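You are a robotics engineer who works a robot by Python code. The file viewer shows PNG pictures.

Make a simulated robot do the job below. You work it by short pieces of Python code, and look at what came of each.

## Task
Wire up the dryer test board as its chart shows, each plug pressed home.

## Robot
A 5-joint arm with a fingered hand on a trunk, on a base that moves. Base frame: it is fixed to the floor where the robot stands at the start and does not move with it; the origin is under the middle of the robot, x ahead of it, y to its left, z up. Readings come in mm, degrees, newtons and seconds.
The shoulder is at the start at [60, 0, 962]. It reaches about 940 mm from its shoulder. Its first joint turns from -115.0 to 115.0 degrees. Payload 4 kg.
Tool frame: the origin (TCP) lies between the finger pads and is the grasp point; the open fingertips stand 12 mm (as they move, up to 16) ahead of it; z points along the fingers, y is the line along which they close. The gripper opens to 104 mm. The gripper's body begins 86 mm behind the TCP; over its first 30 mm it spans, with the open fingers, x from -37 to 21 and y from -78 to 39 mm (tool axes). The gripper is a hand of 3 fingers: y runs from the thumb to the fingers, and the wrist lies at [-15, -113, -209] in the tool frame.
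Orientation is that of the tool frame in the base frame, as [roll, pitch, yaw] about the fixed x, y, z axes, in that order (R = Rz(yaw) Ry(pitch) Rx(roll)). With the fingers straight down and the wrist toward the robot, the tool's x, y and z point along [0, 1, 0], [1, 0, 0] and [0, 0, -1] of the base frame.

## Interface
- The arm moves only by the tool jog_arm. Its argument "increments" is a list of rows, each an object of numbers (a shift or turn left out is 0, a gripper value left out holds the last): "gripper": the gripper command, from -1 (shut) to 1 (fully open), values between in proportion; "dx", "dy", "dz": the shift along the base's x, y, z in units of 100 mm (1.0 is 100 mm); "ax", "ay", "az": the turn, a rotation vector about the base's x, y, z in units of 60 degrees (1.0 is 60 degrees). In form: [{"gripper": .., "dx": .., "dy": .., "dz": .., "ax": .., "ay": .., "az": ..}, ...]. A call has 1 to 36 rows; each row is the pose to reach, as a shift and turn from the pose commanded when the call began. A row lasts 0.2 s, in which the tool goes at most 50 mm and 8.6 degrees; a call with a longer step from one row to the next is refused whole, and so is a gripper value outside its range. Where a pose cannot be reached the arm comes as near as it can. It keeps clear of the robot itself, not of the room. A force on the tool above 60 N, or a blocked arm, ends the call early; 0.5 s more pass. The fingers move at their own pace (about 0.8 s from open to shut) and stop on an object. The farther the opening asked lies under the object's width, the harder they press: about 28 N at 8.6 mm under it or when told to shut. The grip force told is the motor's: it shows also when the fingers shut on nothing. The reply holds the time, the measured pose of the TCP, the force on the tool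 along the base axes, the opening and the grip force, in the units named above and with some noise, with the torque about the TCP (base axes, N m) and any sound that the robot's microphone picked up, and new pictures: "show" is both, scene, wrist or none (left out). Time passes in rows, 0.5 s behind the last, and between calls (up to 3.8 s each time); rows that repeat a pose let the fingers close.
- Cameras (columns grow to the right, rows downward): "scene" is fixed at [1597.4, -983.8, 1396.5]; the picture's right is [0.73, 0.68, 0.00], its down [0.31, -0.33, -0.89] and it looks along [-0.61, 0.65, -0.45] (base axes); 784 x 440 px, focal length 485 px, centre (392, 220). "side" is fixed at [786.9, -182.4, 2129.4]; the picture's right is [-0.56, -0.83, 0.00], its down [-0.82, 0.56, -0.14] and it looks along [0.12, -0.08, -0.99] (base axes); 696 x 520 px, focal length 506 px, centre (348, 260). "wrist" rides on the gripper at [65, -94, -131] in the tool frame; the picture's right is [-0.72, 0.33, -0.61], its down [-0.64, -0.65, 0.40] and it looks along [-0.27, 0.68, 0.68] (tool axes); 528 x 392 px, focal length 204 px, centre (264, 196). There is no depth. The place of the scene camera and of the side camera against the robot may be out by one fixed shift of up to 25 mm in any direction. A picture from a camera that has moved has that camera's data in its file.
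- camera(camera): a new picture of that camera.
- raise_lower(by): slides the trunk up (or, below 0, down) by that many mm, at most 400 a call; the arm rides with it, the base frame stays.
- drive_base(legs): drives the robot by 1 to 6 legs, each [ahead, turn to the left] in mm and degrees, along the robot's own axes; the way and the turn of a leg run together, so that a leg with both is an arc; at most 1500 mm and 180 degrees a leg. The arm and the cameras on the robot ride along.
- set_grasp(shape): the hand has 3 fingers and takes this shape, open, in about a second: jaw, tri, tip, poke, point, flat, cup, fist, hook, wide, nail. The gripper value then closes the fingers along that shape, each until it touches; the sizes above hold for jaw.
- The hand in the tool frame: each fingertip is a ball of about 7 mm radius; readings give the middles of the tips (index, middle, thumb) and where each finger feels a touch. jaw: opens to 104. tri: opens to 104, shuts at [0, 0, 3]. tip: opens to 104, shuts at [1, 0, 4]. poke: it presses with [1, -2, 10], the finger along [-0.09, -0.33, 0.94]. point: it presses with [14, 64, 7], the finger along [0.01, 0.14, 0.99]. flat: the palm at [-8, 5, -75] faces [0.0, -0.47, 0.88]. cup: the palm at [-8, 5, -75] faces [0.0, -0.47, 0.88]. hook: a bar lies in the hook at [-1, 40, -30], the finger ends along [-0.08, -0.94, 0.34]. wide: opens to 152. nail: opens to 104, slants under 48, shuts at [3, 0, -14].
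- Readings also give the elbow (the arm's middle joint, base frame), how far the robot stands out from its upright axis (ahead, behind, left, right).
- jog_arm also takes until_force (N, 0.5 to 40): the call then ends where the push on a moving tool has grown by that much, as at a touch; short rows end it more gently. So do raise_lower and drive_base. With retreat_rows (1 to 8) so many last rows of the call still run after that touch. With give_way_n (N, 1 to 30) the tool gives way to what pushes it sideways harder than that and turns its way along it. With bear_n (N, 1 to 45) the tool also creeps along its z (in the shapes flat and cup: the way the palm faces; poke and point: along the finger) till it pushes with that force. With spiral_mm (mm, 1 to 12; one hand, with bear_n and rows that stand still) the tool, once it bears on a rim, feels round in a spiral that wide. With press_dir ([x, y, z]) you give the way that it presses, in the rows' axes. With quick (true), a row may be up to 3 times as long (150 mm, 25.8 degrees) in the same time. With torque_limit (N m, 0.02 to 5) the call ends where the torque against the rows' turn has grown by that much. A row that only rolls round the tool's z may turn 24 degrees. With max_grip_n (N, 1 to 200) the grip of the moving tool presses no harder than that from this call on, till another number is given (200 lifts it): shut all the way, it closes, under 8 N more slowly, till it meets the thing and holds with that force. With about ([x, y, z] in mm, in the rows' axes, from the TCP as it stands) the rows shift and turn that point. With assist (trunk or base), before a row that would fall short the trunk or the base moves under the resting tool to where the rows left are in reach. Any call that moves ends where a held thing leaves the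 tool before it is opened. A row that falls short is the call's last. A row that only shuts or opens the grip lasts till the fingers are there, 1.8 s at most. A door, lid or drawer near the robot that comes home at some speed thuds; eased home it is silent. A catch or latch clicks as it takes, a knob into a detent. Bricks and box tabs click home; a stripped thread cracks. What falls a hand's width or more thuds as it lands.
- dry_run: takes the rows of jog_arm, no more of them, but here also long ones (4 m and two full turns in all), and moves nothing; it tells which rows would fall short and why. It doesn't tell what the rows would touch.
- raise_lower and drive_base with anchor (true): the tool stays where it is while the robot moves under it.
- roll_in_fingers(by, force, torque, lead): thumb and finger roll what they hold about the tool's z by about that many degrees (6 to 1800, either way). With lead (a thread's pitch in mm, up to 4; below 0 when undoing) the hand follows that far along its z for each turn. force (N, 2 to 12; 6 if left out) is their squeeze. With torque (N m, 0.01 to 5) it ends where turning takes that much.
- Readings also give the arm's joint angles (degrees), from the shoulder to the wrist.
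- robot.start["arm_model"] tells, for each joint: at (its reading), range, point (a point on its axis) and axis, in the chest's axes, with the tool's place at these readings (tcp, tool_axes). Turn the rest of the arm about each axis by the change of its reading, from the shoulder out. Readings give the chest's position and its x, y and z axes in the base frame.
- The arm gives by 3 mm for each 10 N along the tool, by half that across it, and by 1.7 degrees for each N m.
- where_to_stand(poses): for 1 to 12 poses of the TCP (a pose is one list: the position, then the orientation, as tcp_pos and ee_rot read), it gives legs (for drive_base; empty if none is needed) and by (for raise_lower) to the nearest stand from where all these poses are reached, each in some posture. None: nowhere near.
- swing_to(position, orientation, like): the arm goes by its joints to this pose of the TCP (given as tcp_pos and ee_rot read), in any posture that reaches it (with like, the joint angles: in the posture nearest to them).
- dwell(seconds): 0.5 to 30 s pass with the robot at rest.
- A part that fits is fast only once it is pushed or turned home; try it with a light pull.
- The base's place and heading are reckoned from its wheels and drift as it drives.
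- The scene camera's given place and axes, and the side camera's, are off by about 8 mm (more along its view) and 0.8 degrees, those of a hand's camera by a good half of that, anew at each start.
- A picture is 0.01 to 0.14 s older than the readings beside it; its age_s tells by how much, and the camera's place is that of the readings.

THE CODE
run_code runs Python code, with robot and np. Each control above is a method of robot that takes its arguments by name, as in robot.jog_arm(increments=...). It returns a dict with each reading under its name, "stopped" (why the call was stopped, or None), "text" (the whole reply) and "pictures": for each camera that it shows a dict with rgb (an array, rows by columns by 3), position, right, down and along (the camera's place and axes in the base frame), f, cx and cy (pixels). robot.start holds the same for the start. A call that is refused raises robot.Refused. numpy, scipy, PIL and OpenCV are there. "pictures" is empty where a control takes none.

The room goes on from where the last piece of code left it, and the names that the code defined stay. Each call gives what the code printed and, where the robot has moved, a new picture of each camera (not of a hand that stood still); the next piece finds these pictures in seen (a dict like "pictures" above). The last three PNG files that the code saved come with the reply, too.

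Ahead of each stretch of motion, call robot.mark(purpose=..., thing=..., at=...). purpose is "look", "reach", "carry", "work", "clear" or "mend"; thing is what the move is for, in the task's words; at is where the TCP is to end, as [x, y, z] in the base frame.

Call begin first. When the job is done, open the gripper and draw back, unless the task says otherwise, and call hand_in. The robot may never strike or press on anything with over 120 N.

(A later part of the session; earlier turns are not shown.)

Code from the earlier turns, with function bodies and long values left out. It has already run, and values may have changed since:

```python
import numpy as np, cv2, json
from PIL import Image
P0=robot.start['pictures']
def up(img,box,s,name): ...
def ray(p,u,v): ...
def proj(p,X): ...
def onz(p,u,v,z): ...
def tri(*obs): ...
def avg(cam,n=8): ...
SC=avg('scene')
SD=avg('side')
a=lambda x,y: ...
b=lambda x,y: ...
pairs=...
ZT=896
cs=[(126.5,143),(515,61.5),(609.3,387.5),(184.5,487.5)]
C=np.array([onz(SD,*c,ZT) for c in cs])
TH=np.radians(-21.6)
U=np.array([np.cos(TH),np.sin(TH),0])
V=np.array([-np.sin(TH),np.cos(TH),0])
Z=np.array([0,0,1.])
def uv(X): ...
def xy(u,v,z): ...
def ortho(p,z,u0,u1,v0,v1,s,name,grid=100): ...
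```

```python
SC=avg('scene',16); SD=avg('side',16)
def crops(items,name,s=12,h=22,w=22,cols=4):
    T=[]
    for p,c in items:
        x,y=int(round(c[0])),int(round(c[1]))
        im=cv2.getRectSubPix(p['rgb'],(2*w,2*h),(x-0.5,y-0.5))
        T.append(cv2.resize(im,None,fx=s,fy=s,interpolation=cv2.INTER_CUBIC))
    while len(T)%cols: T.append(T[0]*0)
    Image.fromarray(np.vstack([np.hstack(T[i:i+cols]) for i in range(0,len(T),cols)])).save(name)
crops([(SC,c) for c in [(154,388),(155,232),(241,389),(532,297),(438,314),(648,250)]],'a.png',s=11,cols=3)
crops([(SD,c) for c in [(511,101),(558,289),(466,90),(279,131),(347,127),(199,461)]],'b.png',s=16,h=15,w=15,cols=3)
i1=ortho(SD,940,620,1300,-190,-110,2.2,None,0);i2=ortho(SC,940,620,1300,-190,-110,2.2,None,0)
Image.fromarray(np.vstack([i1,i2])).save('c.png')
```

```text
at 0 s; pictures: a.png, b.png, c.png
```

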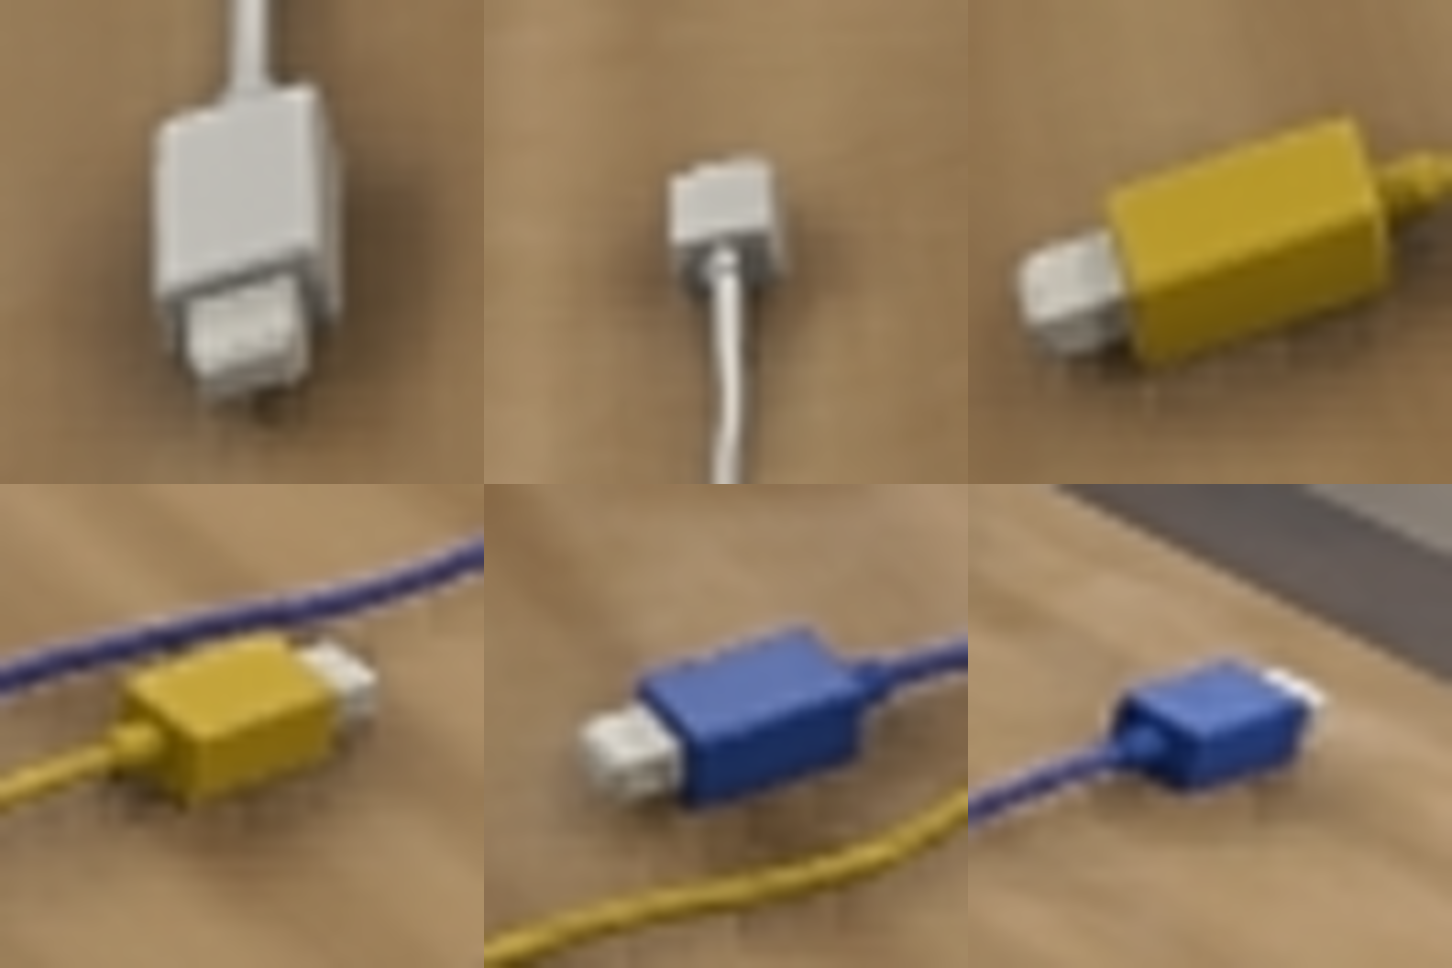

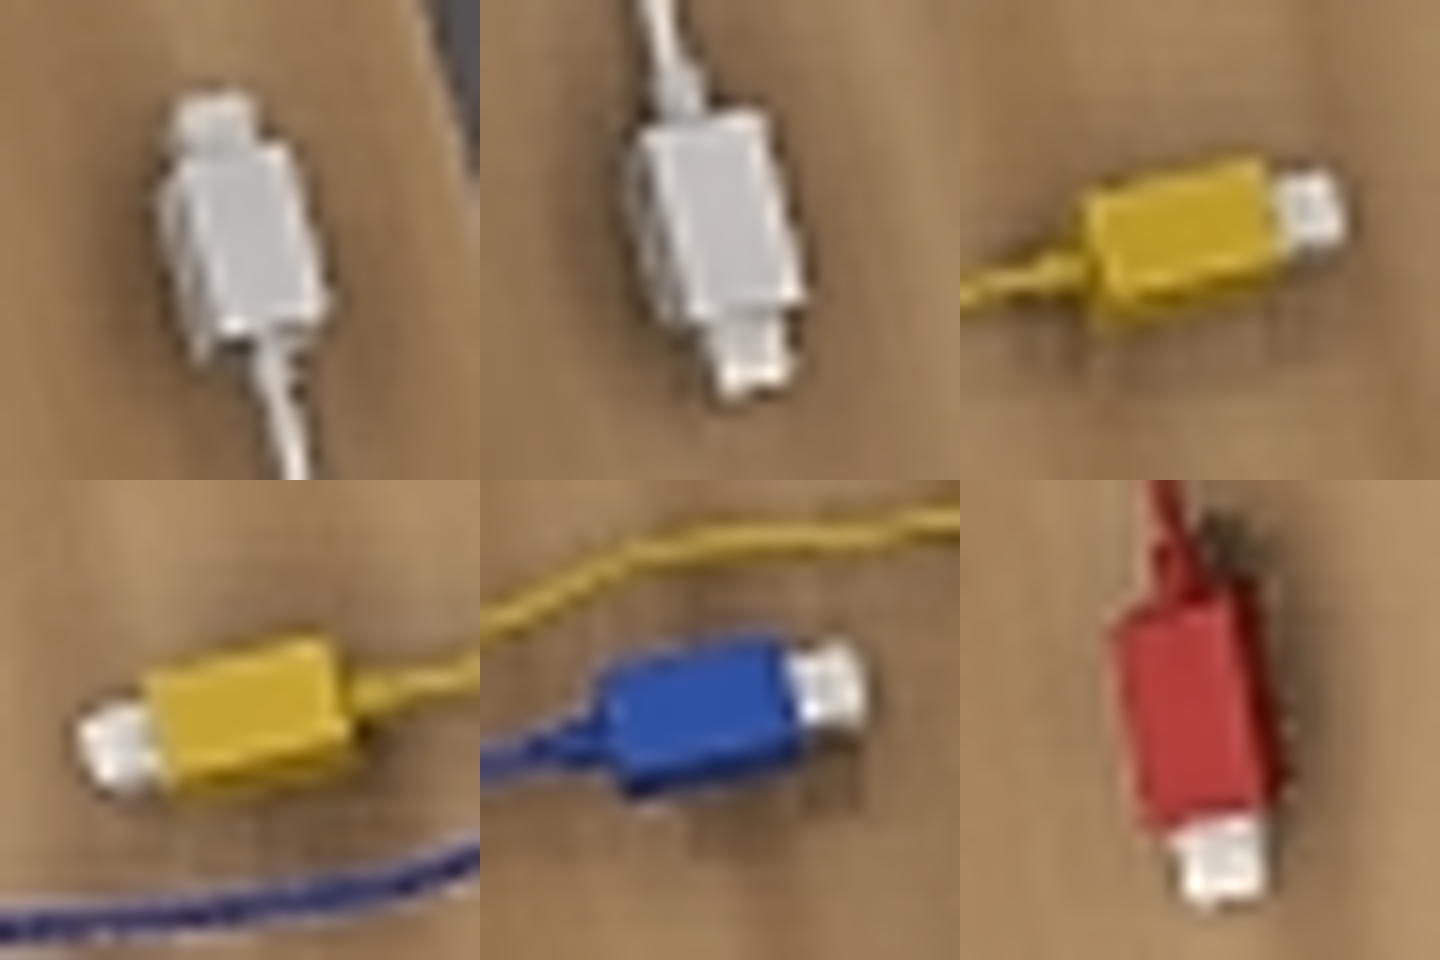

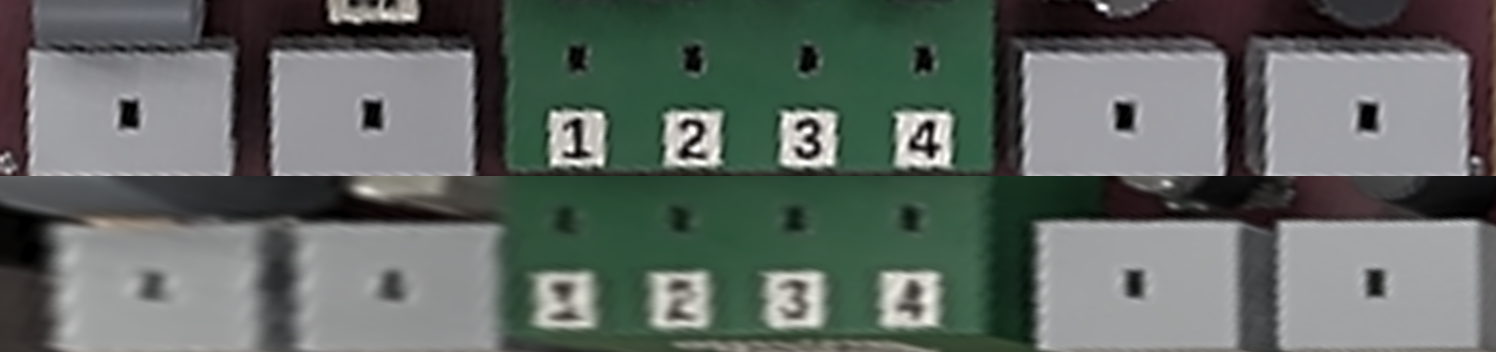

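```python
up(SC['rgb'],(180,0,420,200),6,'a.png')
up(SD['rgb'],(280,430,540,520),5,'b.png')
W0=avg('wrist',6)
up(W0['rgb'],(0,0,528,392),3,'c.png')
from scipy.spatial.transform import Rotation as Rot
AM=robot.start['arm_model']
JI=[0,1,3,5,6]
def fk_chest(q):
    R=np.eye(3);t=np.zeros(3);pts=[]
    for i in JI:
        ax=np.array(AM['axis'][i]);ax=ax/np.linalg.norm(ax);p=np.array(AM['point'][i])
        pts.append(R@p+t)
        Ri=Rot.from_rotvec(ax*np.radians(q[i]-AM['at'][i])).as_matrix()
        t=t+R@(p-Ri@p);R=R@Ri
    return R@np.array(AM['tcp'])+t,R@np.array(AM['tool_axes']).T,pts
print(fk_chest(AM['at']))
Rt=np.array(AM['tool_axes']).T
print('roll axis in tool',np.round(Rt.T@np.array(AM['axis'][6]),4).tolist(),'wrist in tool',Rt.T@(np.array(AM['point'][5])-np.array(AM['tcp'])))
# chart corners
for n,s,c in [('chartTR',(146.5,141),(632.5,121)),('chartTL',(183,351),(494,81.5)),('chartBR',(247,167),(547,264)),('pumpTop1',(332,215),(414,112)),('pumpTop2',(424,416),(301,82))]:
    X,e=tri((SD,*s),(SC,*c));print(n,uv(X),e)
print('chart base back',uv(onz(SC,617.5,244,ZT)))
print('pump base',uv(onz(SC,397,239,ZT)),uv(onz(SC,457,214,ZT)),uv(onz(SC,296,182,ZT)))
```

```text
(array([515.9,  17. , 244.2]), array([[-0.,  1.,  0.],
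       [ 1.,  0.,  0.],
       [ 0.,  0., -1.]]), [array([ 60. ,  -0.1, -99.9]), array([60. , -0.1,  0.1]), array([ 63.8,  -0.1, 341.5]), array([402.4,   1.3, 453.4]), array([444.6,   1.5, 397.5])])
roll axis in tool [0.0001, 0.6018, 0.7986] wrist in tool [ -15.1 -113.4 -209.3]
chartTR [1256.2  429.4 1161.7] [0.1, 0.1]
chartTL [ 833.7  433.  1157. ] [1.0, 1.0]
chartBR [1257.3  278.7  900.8] [1.6, 1.6]
pumpTop1 [1028.5  103.2 1160.8] [2.9, 2.9]
pumpTop2 [ 614.     8.2 1151.6] [7.8, 7.8]
chart base back [1253.3  472.5  896. ]
pump base [1038.3   66.8  896. ] [989.9 246.2 896. ] [636.8 -42.4 896. ]
at 0 s; pictures: a.png, b.png, c.png
```

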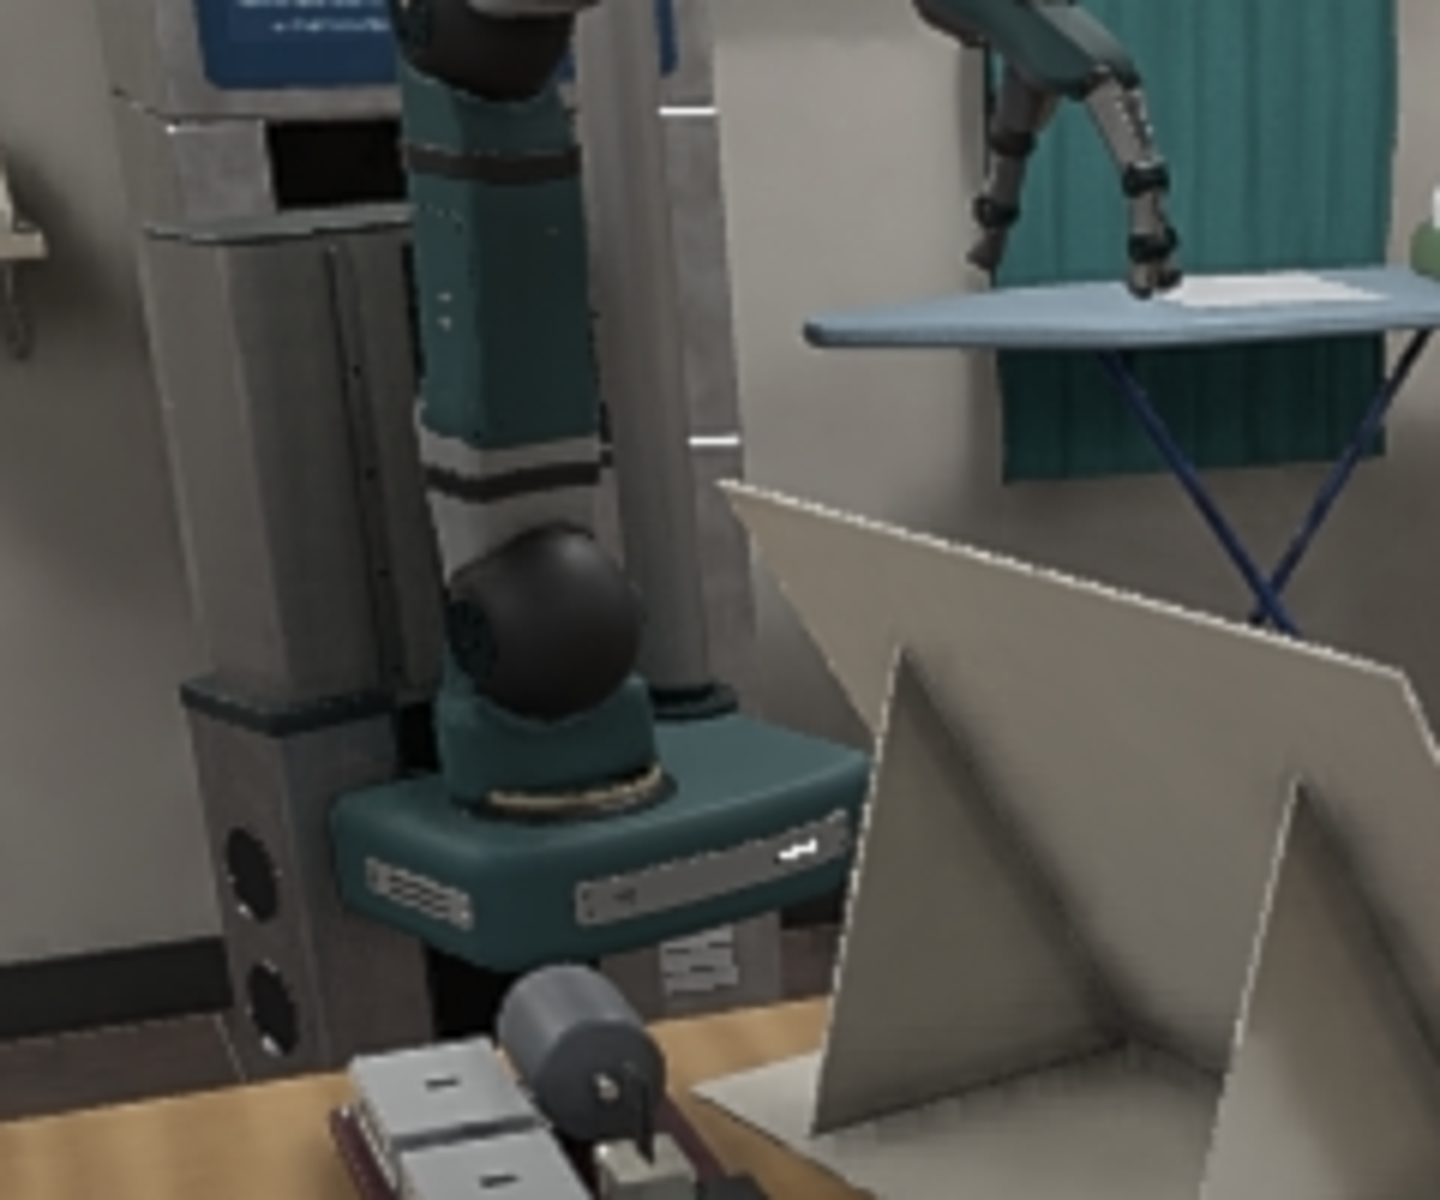

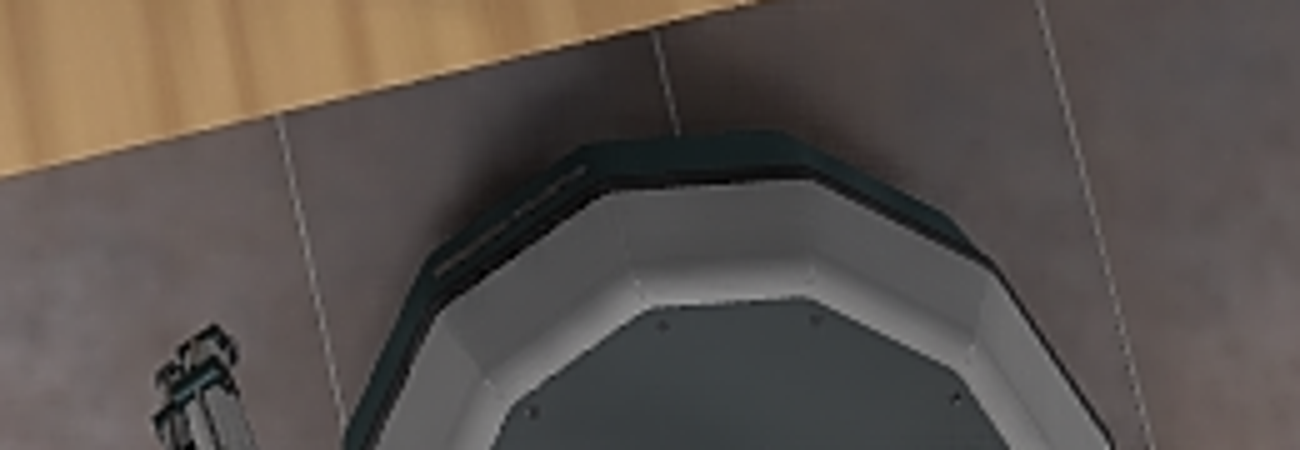

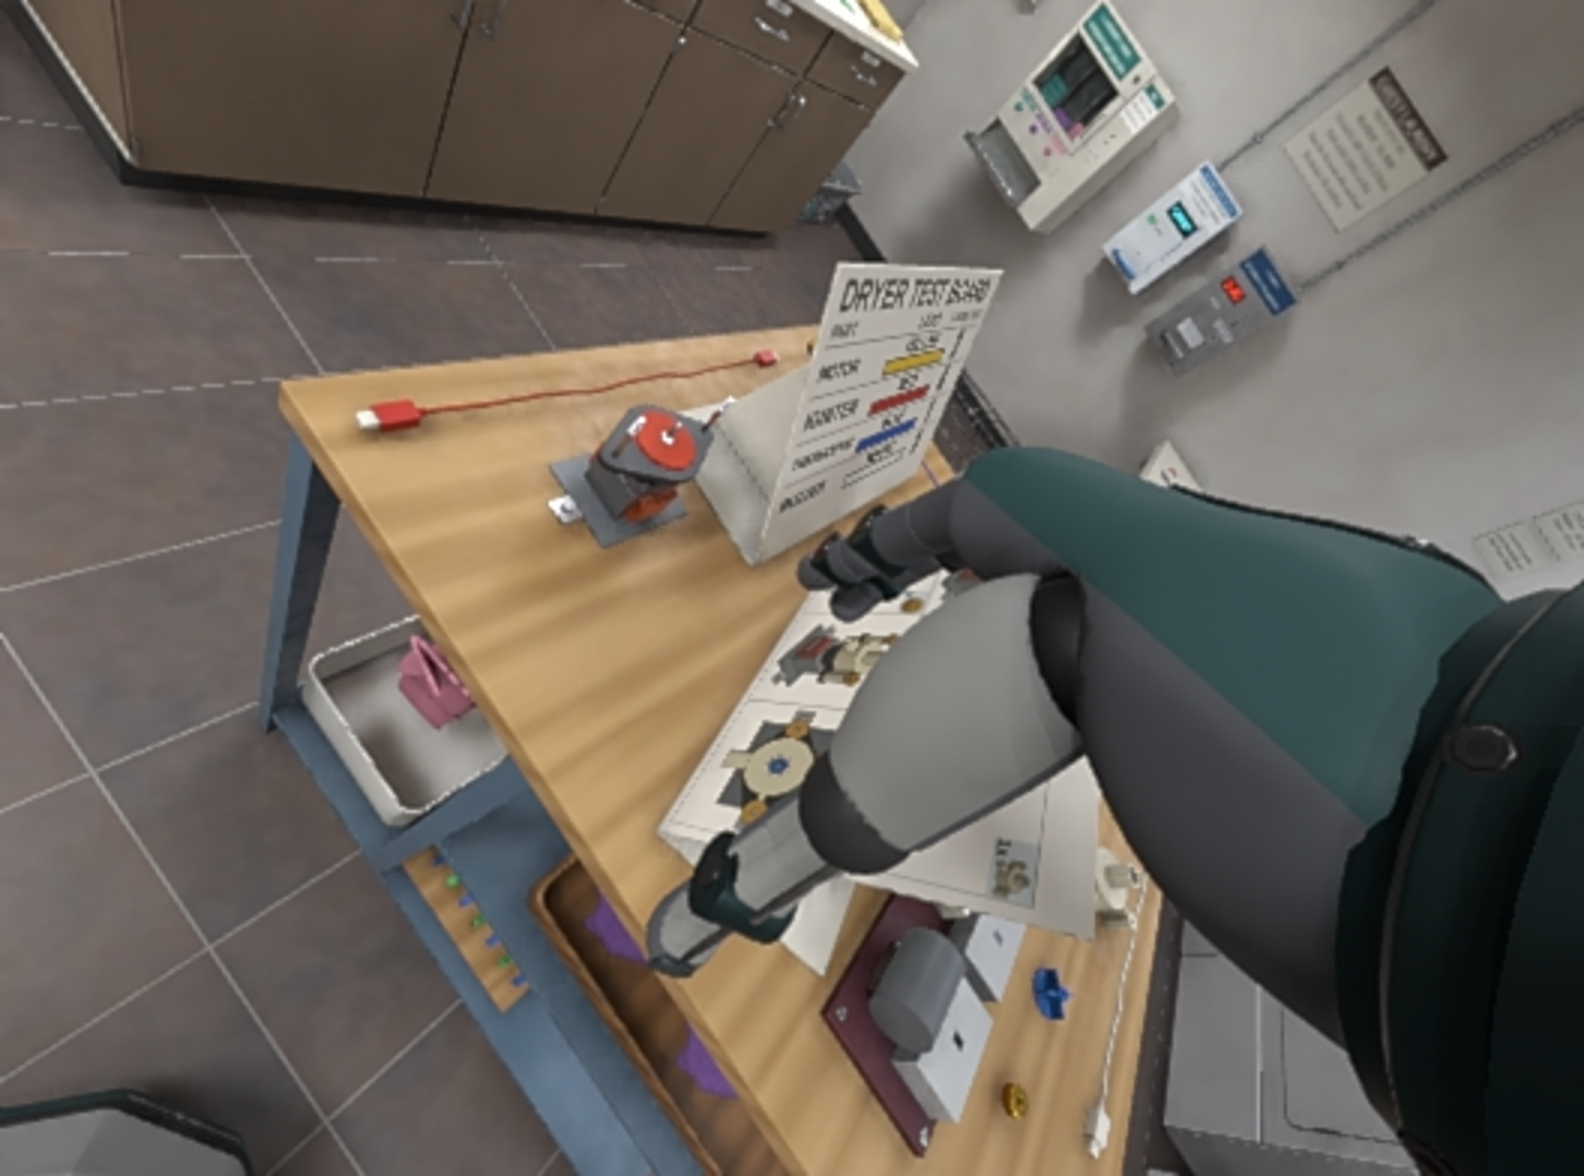

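```python
ortho(W0,0,-500,3500,-2500,2200,0.28,'a.png',500)
ortho(SC,0,-3500,1500,-1500,3000,0.25,'b.png',500)
for n,(x,y) in {'wash1':(1168,1128),'wash2':(1184,925),'leg':(268,728),'cab':(124,182),'cab2':(770,236)}.items():
    print(n,uv(onz(W0,x/3,y/3,0)))
up(W0['rgb'],(340,270,500,392),8,'c.png')
# base polygon
for x,y in [(430,262),(590,147),(780,130),(950,215)]:
    print([onz(SD,280+x/5,430+y/5,z)[:2].round() for z in (50,150,250)])
```

```text
wash1 [ 1899.2 -1938.7    -0. ]
wash2 [ 2716.2 -1890.6     0. ]
leg [529.6 524.7   0. ]
cab [ 806.5 1670.9    0. ]
cab2 [3021.2 1683.     0. ]
[array([268.,  87.]), array([293.,  74.]), array([318.,  61.])]
[array([268., -66.]), array([293., -71.]), array([318., -77.])]
[array([ 194., -197.]), array([ 223., -196.]), array([ 251., -195.])]
[array([  67., -269.]), array([ 102., -265.]), array([ 137., -261.])]
at 0 s; pictures: a.png, b.png, c.png
```

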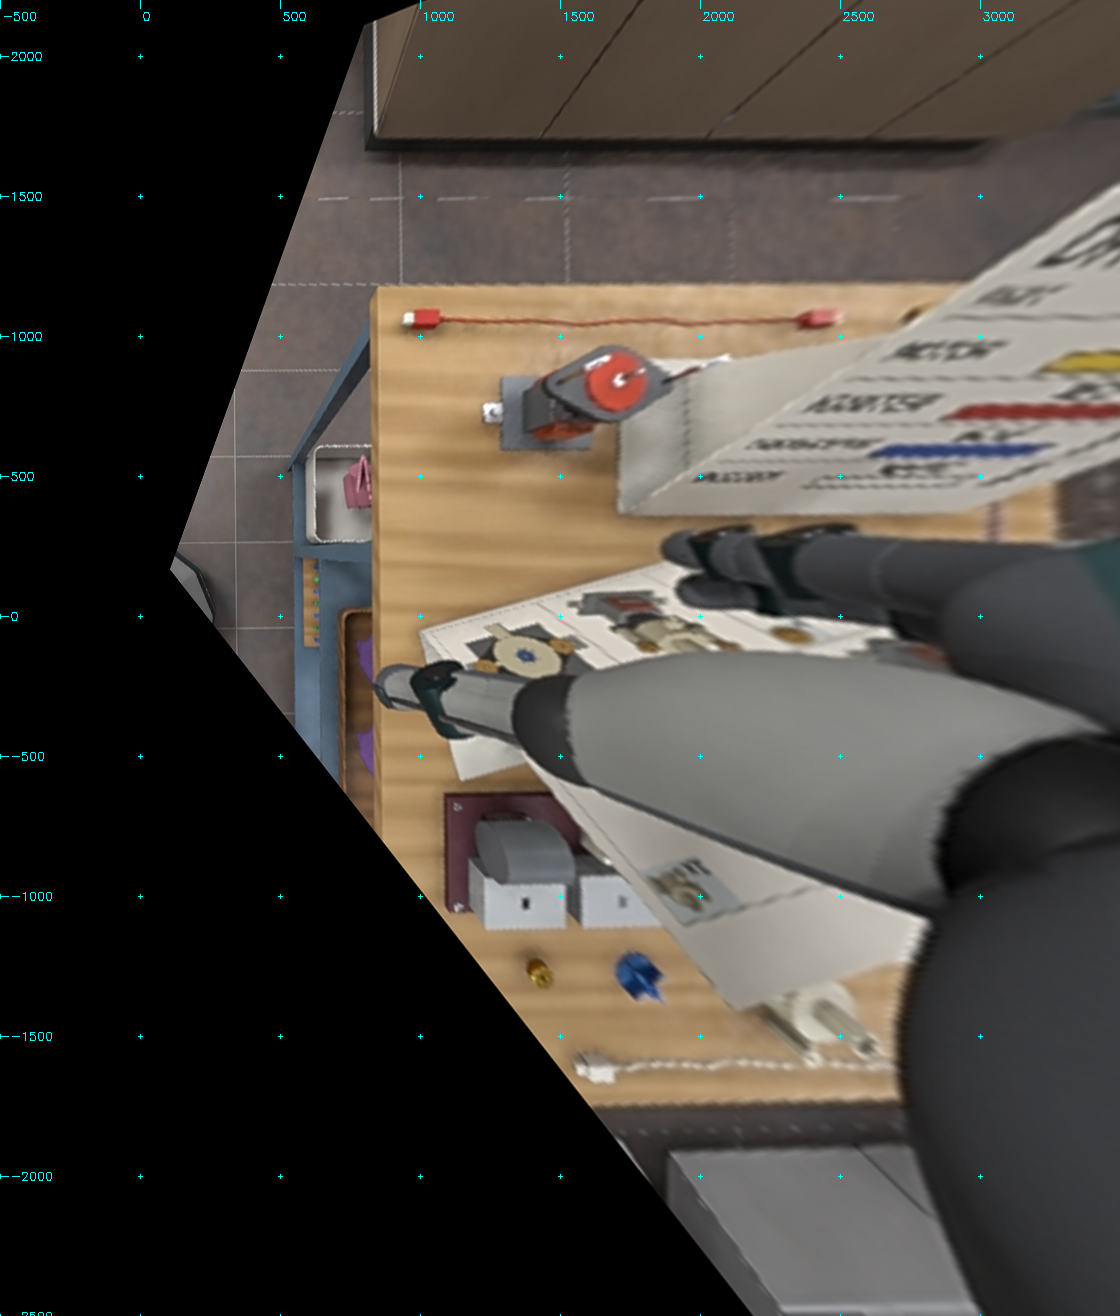

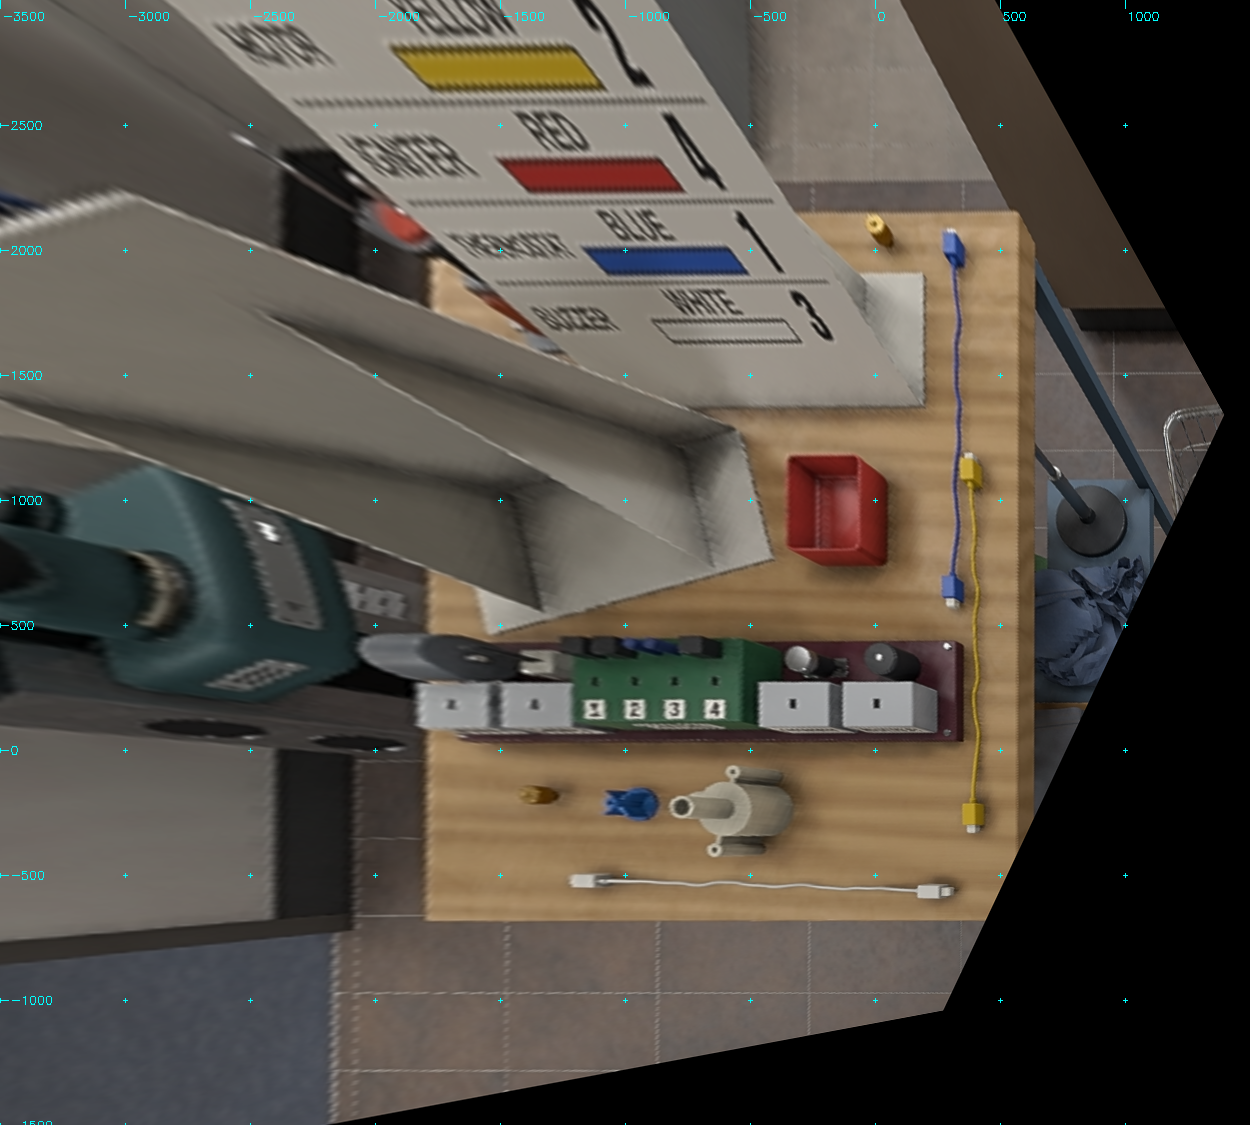

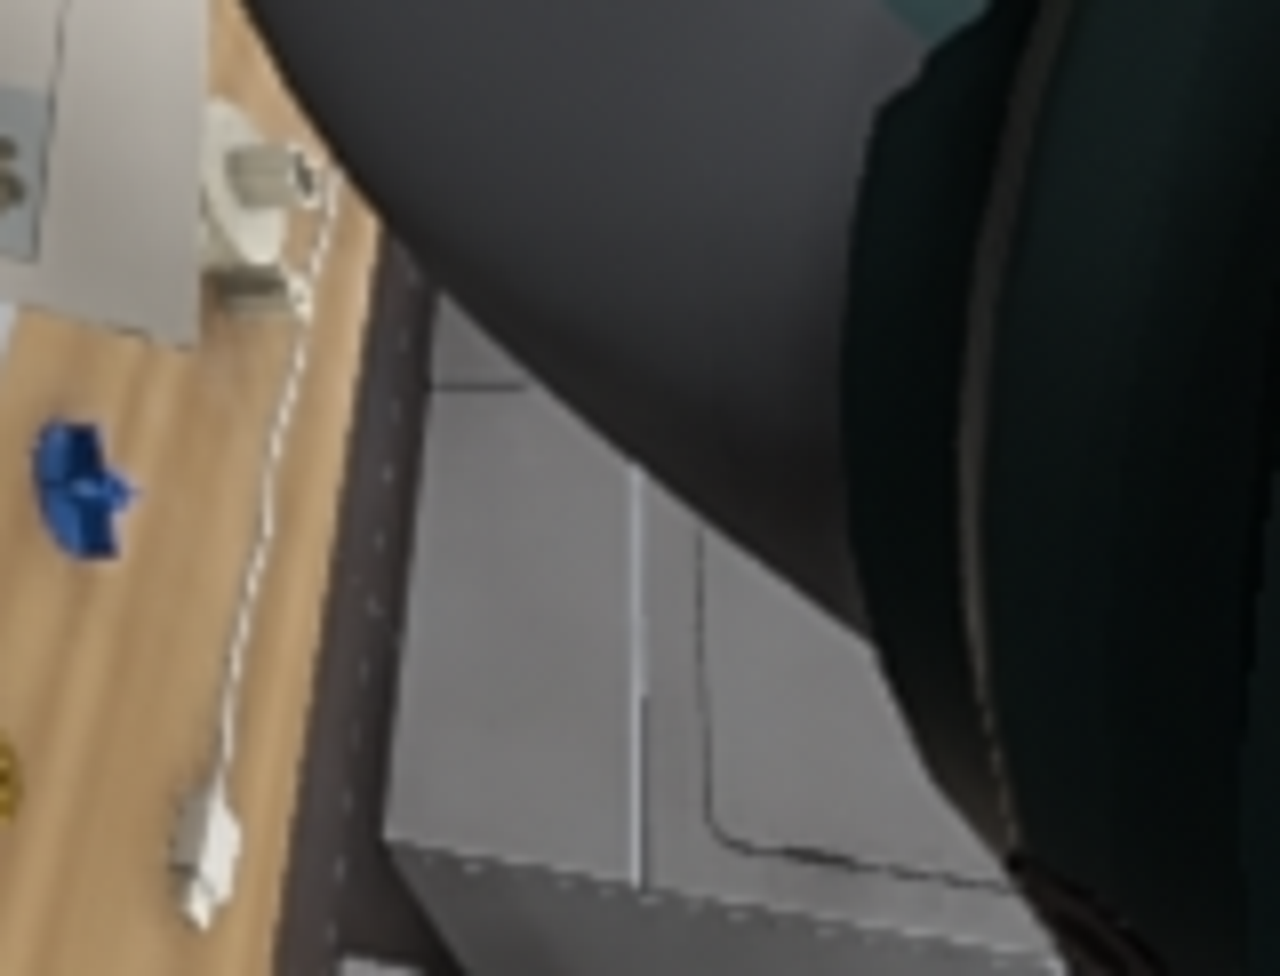

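```python
from scipy.optimize import least_squares
def unit(v): v=np.asarray(v,float); return v/np.linalg.norm(v)
def dirT(deg): return np.cos(np.radians(deg))*U+np.sin(np.radians(deg))*V   # table-frame heading -> base vector
def angT(v): return np.degrees(np.arctan2(v@V,v@U))
RAX=unit([0,0.6018,0.7986]); WR=np.array([-15.1,-113.4,-209.3])
L1=np.hypot(3.8,341.4);L2=np.hypot(338.6,111.9)
def pickR(adeg,th,sg):
    a=dirT(adeg);t=np.radians(th);z=-Z*np.cos(t)+np.sin(t)*a;y=sg*np.cross(Z,a);return np.stack([np.cross(y,z),y,z],1)
def insR(ndeg,th,sg):
    n=dirT(ndeg);t=np.radians(th);z=-Z*np.sin(t)+np.cos(t)*n;y=-sg*np.cross(Z,n);return np.stack([np.cross(y,z),y,z],1)
def armline(p,R):
    w=p+R@WR;r=R@RAX;return w,unit([r[0],r[1],0]),np.degrees(np.arcsin(-r[2]))
def planar(dist,dz,pitch):
    # wrist at dist ahead of shoulder and dz above; hand pitch (deg below forward). returns q2,q4,q6
    D=np.hypot(dist,dz)
    if D>L1+L2: return None
    b=np.arccos((D*D-L1*L1-L2*L2)/(2*L1*L2));e=np.arctan2(-dz,dist)
    p1=e-np.arctan2(L2*np.sin(b),L1+L2*np.cos(b));p2=p1+b
    p10=np.arctan2(-341.4,3.8);p20=np.arctan2(-111.9,338.6);ph0=np.degrees(np.arctan2(.7984,.6021))
    q2=AM['at'][1]+np.degrees(p1-p10);q4=AM['at'][3]+np.degrees((p2-p1)-(p20-p10));q6=AM['at'][5]+(pitch-np.degrees(p2))-(ph0-np.degrees(p20))
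    return np.array([q2,q4,q6])
print(planar(342.4,453.3,52.98))
for th in (40,45,50):
    for name,s in (('p3',(988,-133,960)),('buzz',(1244,-160,954))):
        p=xy(*s);R=insR(180,th,1);w,d,el=armline(p,R)
        D=(uv(w)[1]+745)/(d@V);print(th,name,'wrist',uv(w),'dir',round(angT(d),1),'dist',round(D),'shoulder',uv(w-D*d)[:2],planar(D,-100,el))
for th in (40,45):
  p=xy(585,524,904);R=pickR(180,th,1);w,d,el=armline(p,R);d=-d
  print('red',th,uv(w),angT(d),el)
  for D in (600,620,640):
    for dz in (-150,-200,-250,-300): print(D,dz,uv(w-D*d)[:2],planar(D,dz,180-el))
for pt in [(0,0,800),(0,-326,800),(-100,-326,800),(-200,-250,800),(-100,-200,800),(60,0,962)]: print(pt,proj(SC,pt))
```

```text
[-5.6 83.4 65.3]
40 p3 wrist [1158.  -246.4 1083. ] dir 135.5 dist 711 shoulder [1664.9 -745. ] None
40 buzz wrist [1414.  -273.4 1077. ] dir 135.5 dist 672 shoulder [1893.4 -745. ] [78.8 38.5  3.6]
45 p3 wrist [1146.7 -246.4 1097.3] dir 133.2 dist 684 shoulder [1614.5 -745. ] [83.7 28.6 12.1]
45 buzz wrist [1402.7 -273.4 1091.3] dir 133.2 dist 647 shoulder [1845.2 -745. ] [71.7 53.  -0.3]
50 p3 wrist [1134.1 -246.4 1110.6] dir 130.5 dist 655 shoulder [1559.4 -745. ] [73.7 48.8  5.2]
50 buzz wrist [1390.1 -273.4 1104.6] dir 130.5 dist 620 shoulder [1792.4 -745. ] [66.4 64.1 -2.8]
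red 40 [ 708.   637.4 1074. ] 49.53610897261201 37.718752807922286
600 -150 [318.6 180.9] [69.5 67.5 95.3]
600 -200 [318.6 180.9] [76.5 62.4 93.4]
600 -250 [318.6 180.9] [84.5 55.1 92.8]
600 -300 [318.6 180.9] [93.9 44.4 94. ]
620 -150 [305.6 165.7] [72.8 60.2 99.3]
620 -200 [305.6 165.7] [80.1 54.4 97.8]
620 -250 [305.6 165.7] [88.6 45.7 98. ]
620 -300 [305.6 165.7] [100.   31.  101.3]
640 -150 [292.6 150.5] [ 76.8  51.6 103.9]
640 -200 [292.6 150.5] [ 84.6  44.6 103.1]
640 -250 [292.6 150.5] [ 94.7  32.6 105. ]
640 -300 [292.6 150.5] None
red 45 [ 722.3  637.4 1062.7] 46.821881132265666 34.3826135627389
600 -150 [311.8 199.9] [69.5 67.5 98.6]
600 -200 [311.8 199.9] [76.5 62.4 96.7]
600 -250 [311.8 199.9] [84.5 55.1 96.1]
600 -300 [311.8 199.9] [93.9 44.4 97.3]
620 -150 [298.1 185.3] [ 72.8  60.2 102.6]
620 -200 [298.1 185.3] [ 80.1  54.4 101.2]
620 -250 [298.1 185.3] [ 88.6  45.7 101.3]
620 -300 [298.1 185.3] [100.   31.  104.6]
640 -150 [284.4 170.7] [ 76.8  51.6 107.2]
640 -200 [284.4 170.7] [ 84.6  44.6 106.5]
640 -250 [284.4 170.7] [ 94.7  32.6 108.3]
640 -300 [284.4 170.7] None
(0, 0, 800) [265.2 146.6]
(0, -326, 800) [184.4 168.4]
(-100, -326, 800) [171.2 161.6]
(-200, -250, 800) [179.  150.4]
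(-100, -200, 800) [204.3 153.1]
(60, 0, 962) [269.3 107.6]
at 0 s; pictures: none, as the robot has not moved
```

```python
r=robot.camera(camera='wrist');print(r['text']);print(r.keys())
# landmarks seen by all three cameras at the start
c=lambda x,y:(80+x/4,80+y/4)
LM={'motor':(a(514,1185),b(535,122),c(958,1067)),'ign':(a(466,996),b(571,187),c(1011,931)),
'nut':(a(673,1070),b(356,220),c(1040,1146)),'chartTL':((183,351),(494,81.5),c(797,31)),'chartTR':((146.5,141),(632.5,121),c(1019,39))}
for k,(s,cc,w) in LM.items():
    X,e=tri((SD,*s),(SC,*cc));o,d=ray(W0,*w);off=o+d*((X-o)@d)-X
    print(k,uv(X),'wrist ray passes at',uv(off),'dir',np.round(uv(d),2).tolist())
for k,s,w,z in [('corner',(184.5,487.5),c(52,188),896),('screwA',a(378,1321),c(802,1031),910),('screwB',a(577,1273),c(912,1194),910),('redA',(120+392/5,220+1198/5),c(207,228),910)]:
    X=onz(SD,*s,z);o,d=ray(W0,*w);off=o+d*((X-o)@d)-X
    print(k,uv(X),'wrist ray passes at',uv(off),'dir',np.round(uv(d),2).tolist())
def rpy(R): return Rot.from_matrix(R).as_euler('xyz',degrees=True)
def Rm(e): return Rot.from_euler('xyz',e,degrees=True).as_matrix()
print(robot.where_to_stand(poses=[list(xy(570,515,895))+list(rpy(pickR(180,46,1)))])['text'])
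```

```text
taken
dict_keys(['stopped', 'text', 'taken', 'pictures'])
motor [ 679.1 -160.4  936.9] wrist ray passes at [ -5.6   6.1 -10. ] dir [0.48, -0.6, -0.64]
ign [ 790.7 -161.   937.5] wrist ray passes at [ -8.8   5.3 -13.9] dir [0.6, -0.55, -0.59]
nut [ 720.7 -276.4  910.1] wrist ray passes at [ -4.    7.7 -12. ] dir [0.47, -0.66, -0.58]
chartTL [ 833.7  433.  1157. ] wrist ray passes at [ -5.7  -5.8 -19. ] dir [0.86, 0.36, -0.37]
chartTR [1256.2  429.4 1161.7] wrist ray passes at [ -5.6   0.1 -24.6] dir [0.95, 0.21, -0.21]
corner [535.4 567.  896. ] wrist ray passes at [ -9.2 -13.  -12.5] dir [0.28, 0.55, -0.78]
screwA [617.5 -71.1 910. ] wrist ray passes at [-5.7  6.3 -7.6] dir [0.43, -0.51, -0.75]
screwB [ 618.4 -192.1  910. ] wrist ray passes at [ -3.2   8.9 -10.3] dir [0.39, -0.63, -0.67]
redA [591.4 520.  910. ] wrist ray passes at [-12.6 -10.9 -13.1] dir [0.39, 0.49, -0.78]
legs: None
by: None
at 0 s; pictures: scene, wrist, side
```

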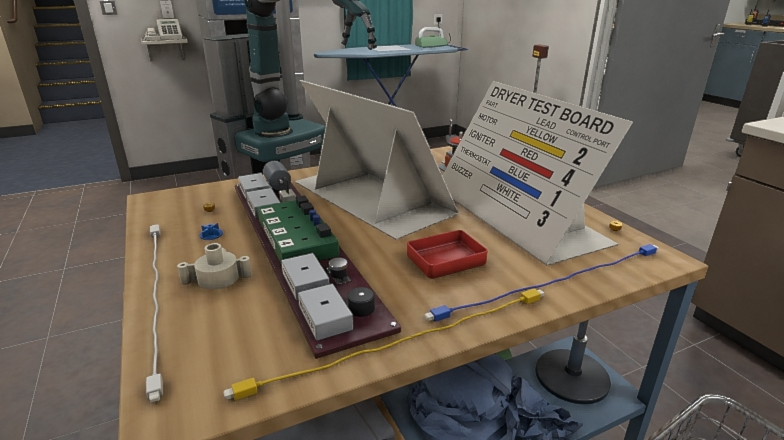

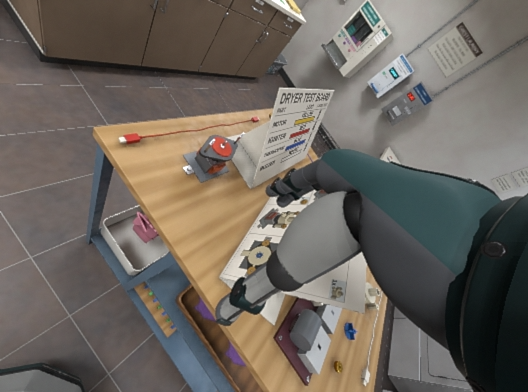

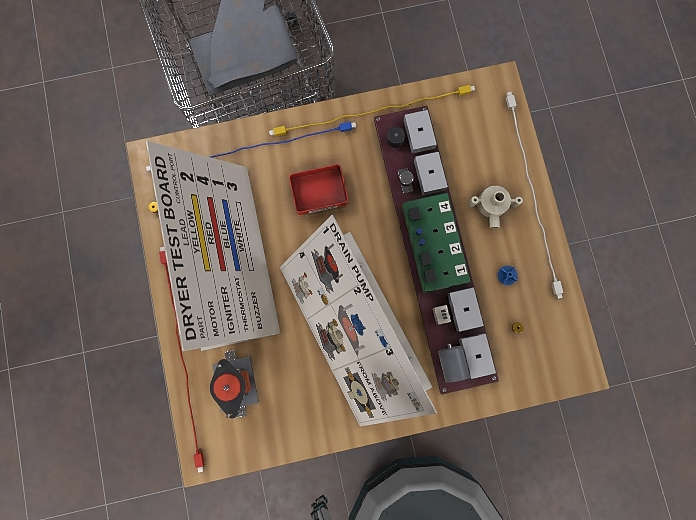

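```python
def blob(p,c,r=6,dark=True,ch=None):
    g=p['rgb'].astype(float); g=g.mean(2) if ch is None else g[...,ch]
    c=np.array(c,float)
    for it in range(3):
        x0,y0=int(round(c[0]-r)),int(round(c[1]-r));sub=g[y0:y0+2*r,x0:x0+2*r]
        bg=np.median(sub); w=(bg-sub) if dark else (sub-bg); w=np.clip(w-0.25*w.max(),0,None)
        yy,xx=np.mgrid[:2*r,:2*r]; c=np.array([(w*xx).sum()/w.sum()+x0+.5,(w*yy).sum()/w.sum()+y0+.5])
    return c
obs={}
for k in ['motor','ign','p1','p2','p3','p4','thermo','buzz']:
    s,cc=pairs[k]; obs[k]={'side':blob(SD,s,5),'scene':blob(SC,cc,4 if k in('motor','ign','p1','p2') else 6)}
    print(k,obs[k],np.array(s),np.array(cc))
def edgeline(p,p0,p1,hw=4,n=60,skip=()):
    g=p['rgb'].astype(np.float32);f=g[...,0]-g[...,2]*0.9
    p0=np.array(p0,float);p1=np.array(p1,float);d=unit(p1-p0);nn=np.array([-d[1],d[0]]);pts=[]
    for t in np.linspace(.03,.97,n):
        c=p0+(p1-p0)*t;s=np.arange(-hw,hw+.01,.25);q=(c+s[:,None]*nn-.5).astype(np.float32)
        v=cv2.remap(f,q[:,0][None],q[:,1][None],cv2.INTER_LINEAR)[0];gr=np.abs(np.gradient(v));gr=np.clip(gr-.4*gr.max(),0,None)
        if gr.sum()>0: pts.append(c+nn*(gr*s).sum()/gr.sum())
    pts=np.array(pts);m=np.ones(len(pts),bool)
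    for it in range(5):
        mu=pts[m].mean(0);_,_,vt=np.linalg.svd(pts[m]-mu);e=(pts-mu)@vt[1];m=np.abs(e)<max(.3,2*e[m].std())
    return np.r_[vt[1],-vt[1]@mu]
def meet(l1,l2): x=np.cross(l1,l2);return x[:2]/x[2]
Ls=[edgeline(SD,cs[i],cs[(i+1)%4]) for i in range(4)]
cs2=[meet(Ls[i-1],Ls[i]) for i in range(4)];print(np.round(cs2,2).tolist())
crops([(SC,(127.5,195.5)),(SC,(707,266)),(W0,(93,127)),(W0,(129,138)),(W0,c(958,1067)),(W0,c(802,1031))],'a.png',s=14,h=16,w=16,cols=3)
```

```text
motor {'side': array([478.5, 356.3]), 'scene': array([253.6, 180.6])} [478.5 356.2] [253.8 180.5]
ign {'side': array([466.5, 309.4]), 'scene': array([262.8, 196.8])} [466.5 309. ] [262.8 196.8]
p1 {'side': array([446. , 273.3]), 'scene': array([284.4, 207.6])} [446. 273.] [284.2 207.8]
p2 {'side': array([440.8, 251.8]), 'scene': array([290.7, 217.3])} [440.8 251.5] [290.5 217.2]
p3 {'side': array([435.5, 230.7]), 'scene': array([297.2, 227.7])} [435.5 230.2] [297.  227.5]
p4 {'side': array([430.2, 209.8]), 'scene': array([304.9, 239. ])} [430.2 209.2] [304.8 239. ]
thermo {'side': array([431.4, 171.8]), 'scene': array([304.7, 268.4])} [431.2 171.5] [304.8 268.2]
buzz {'side': array([420.5, 129.4]), 'scene': array([324.7, 302.7])} [420.5 129. ] [324.8 302.5]
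[[125.73, 142.42], [515.12, 60.74], [609.84, 388.55], [184.38, 487.99]]
at 0 s; pictures: a.png
```

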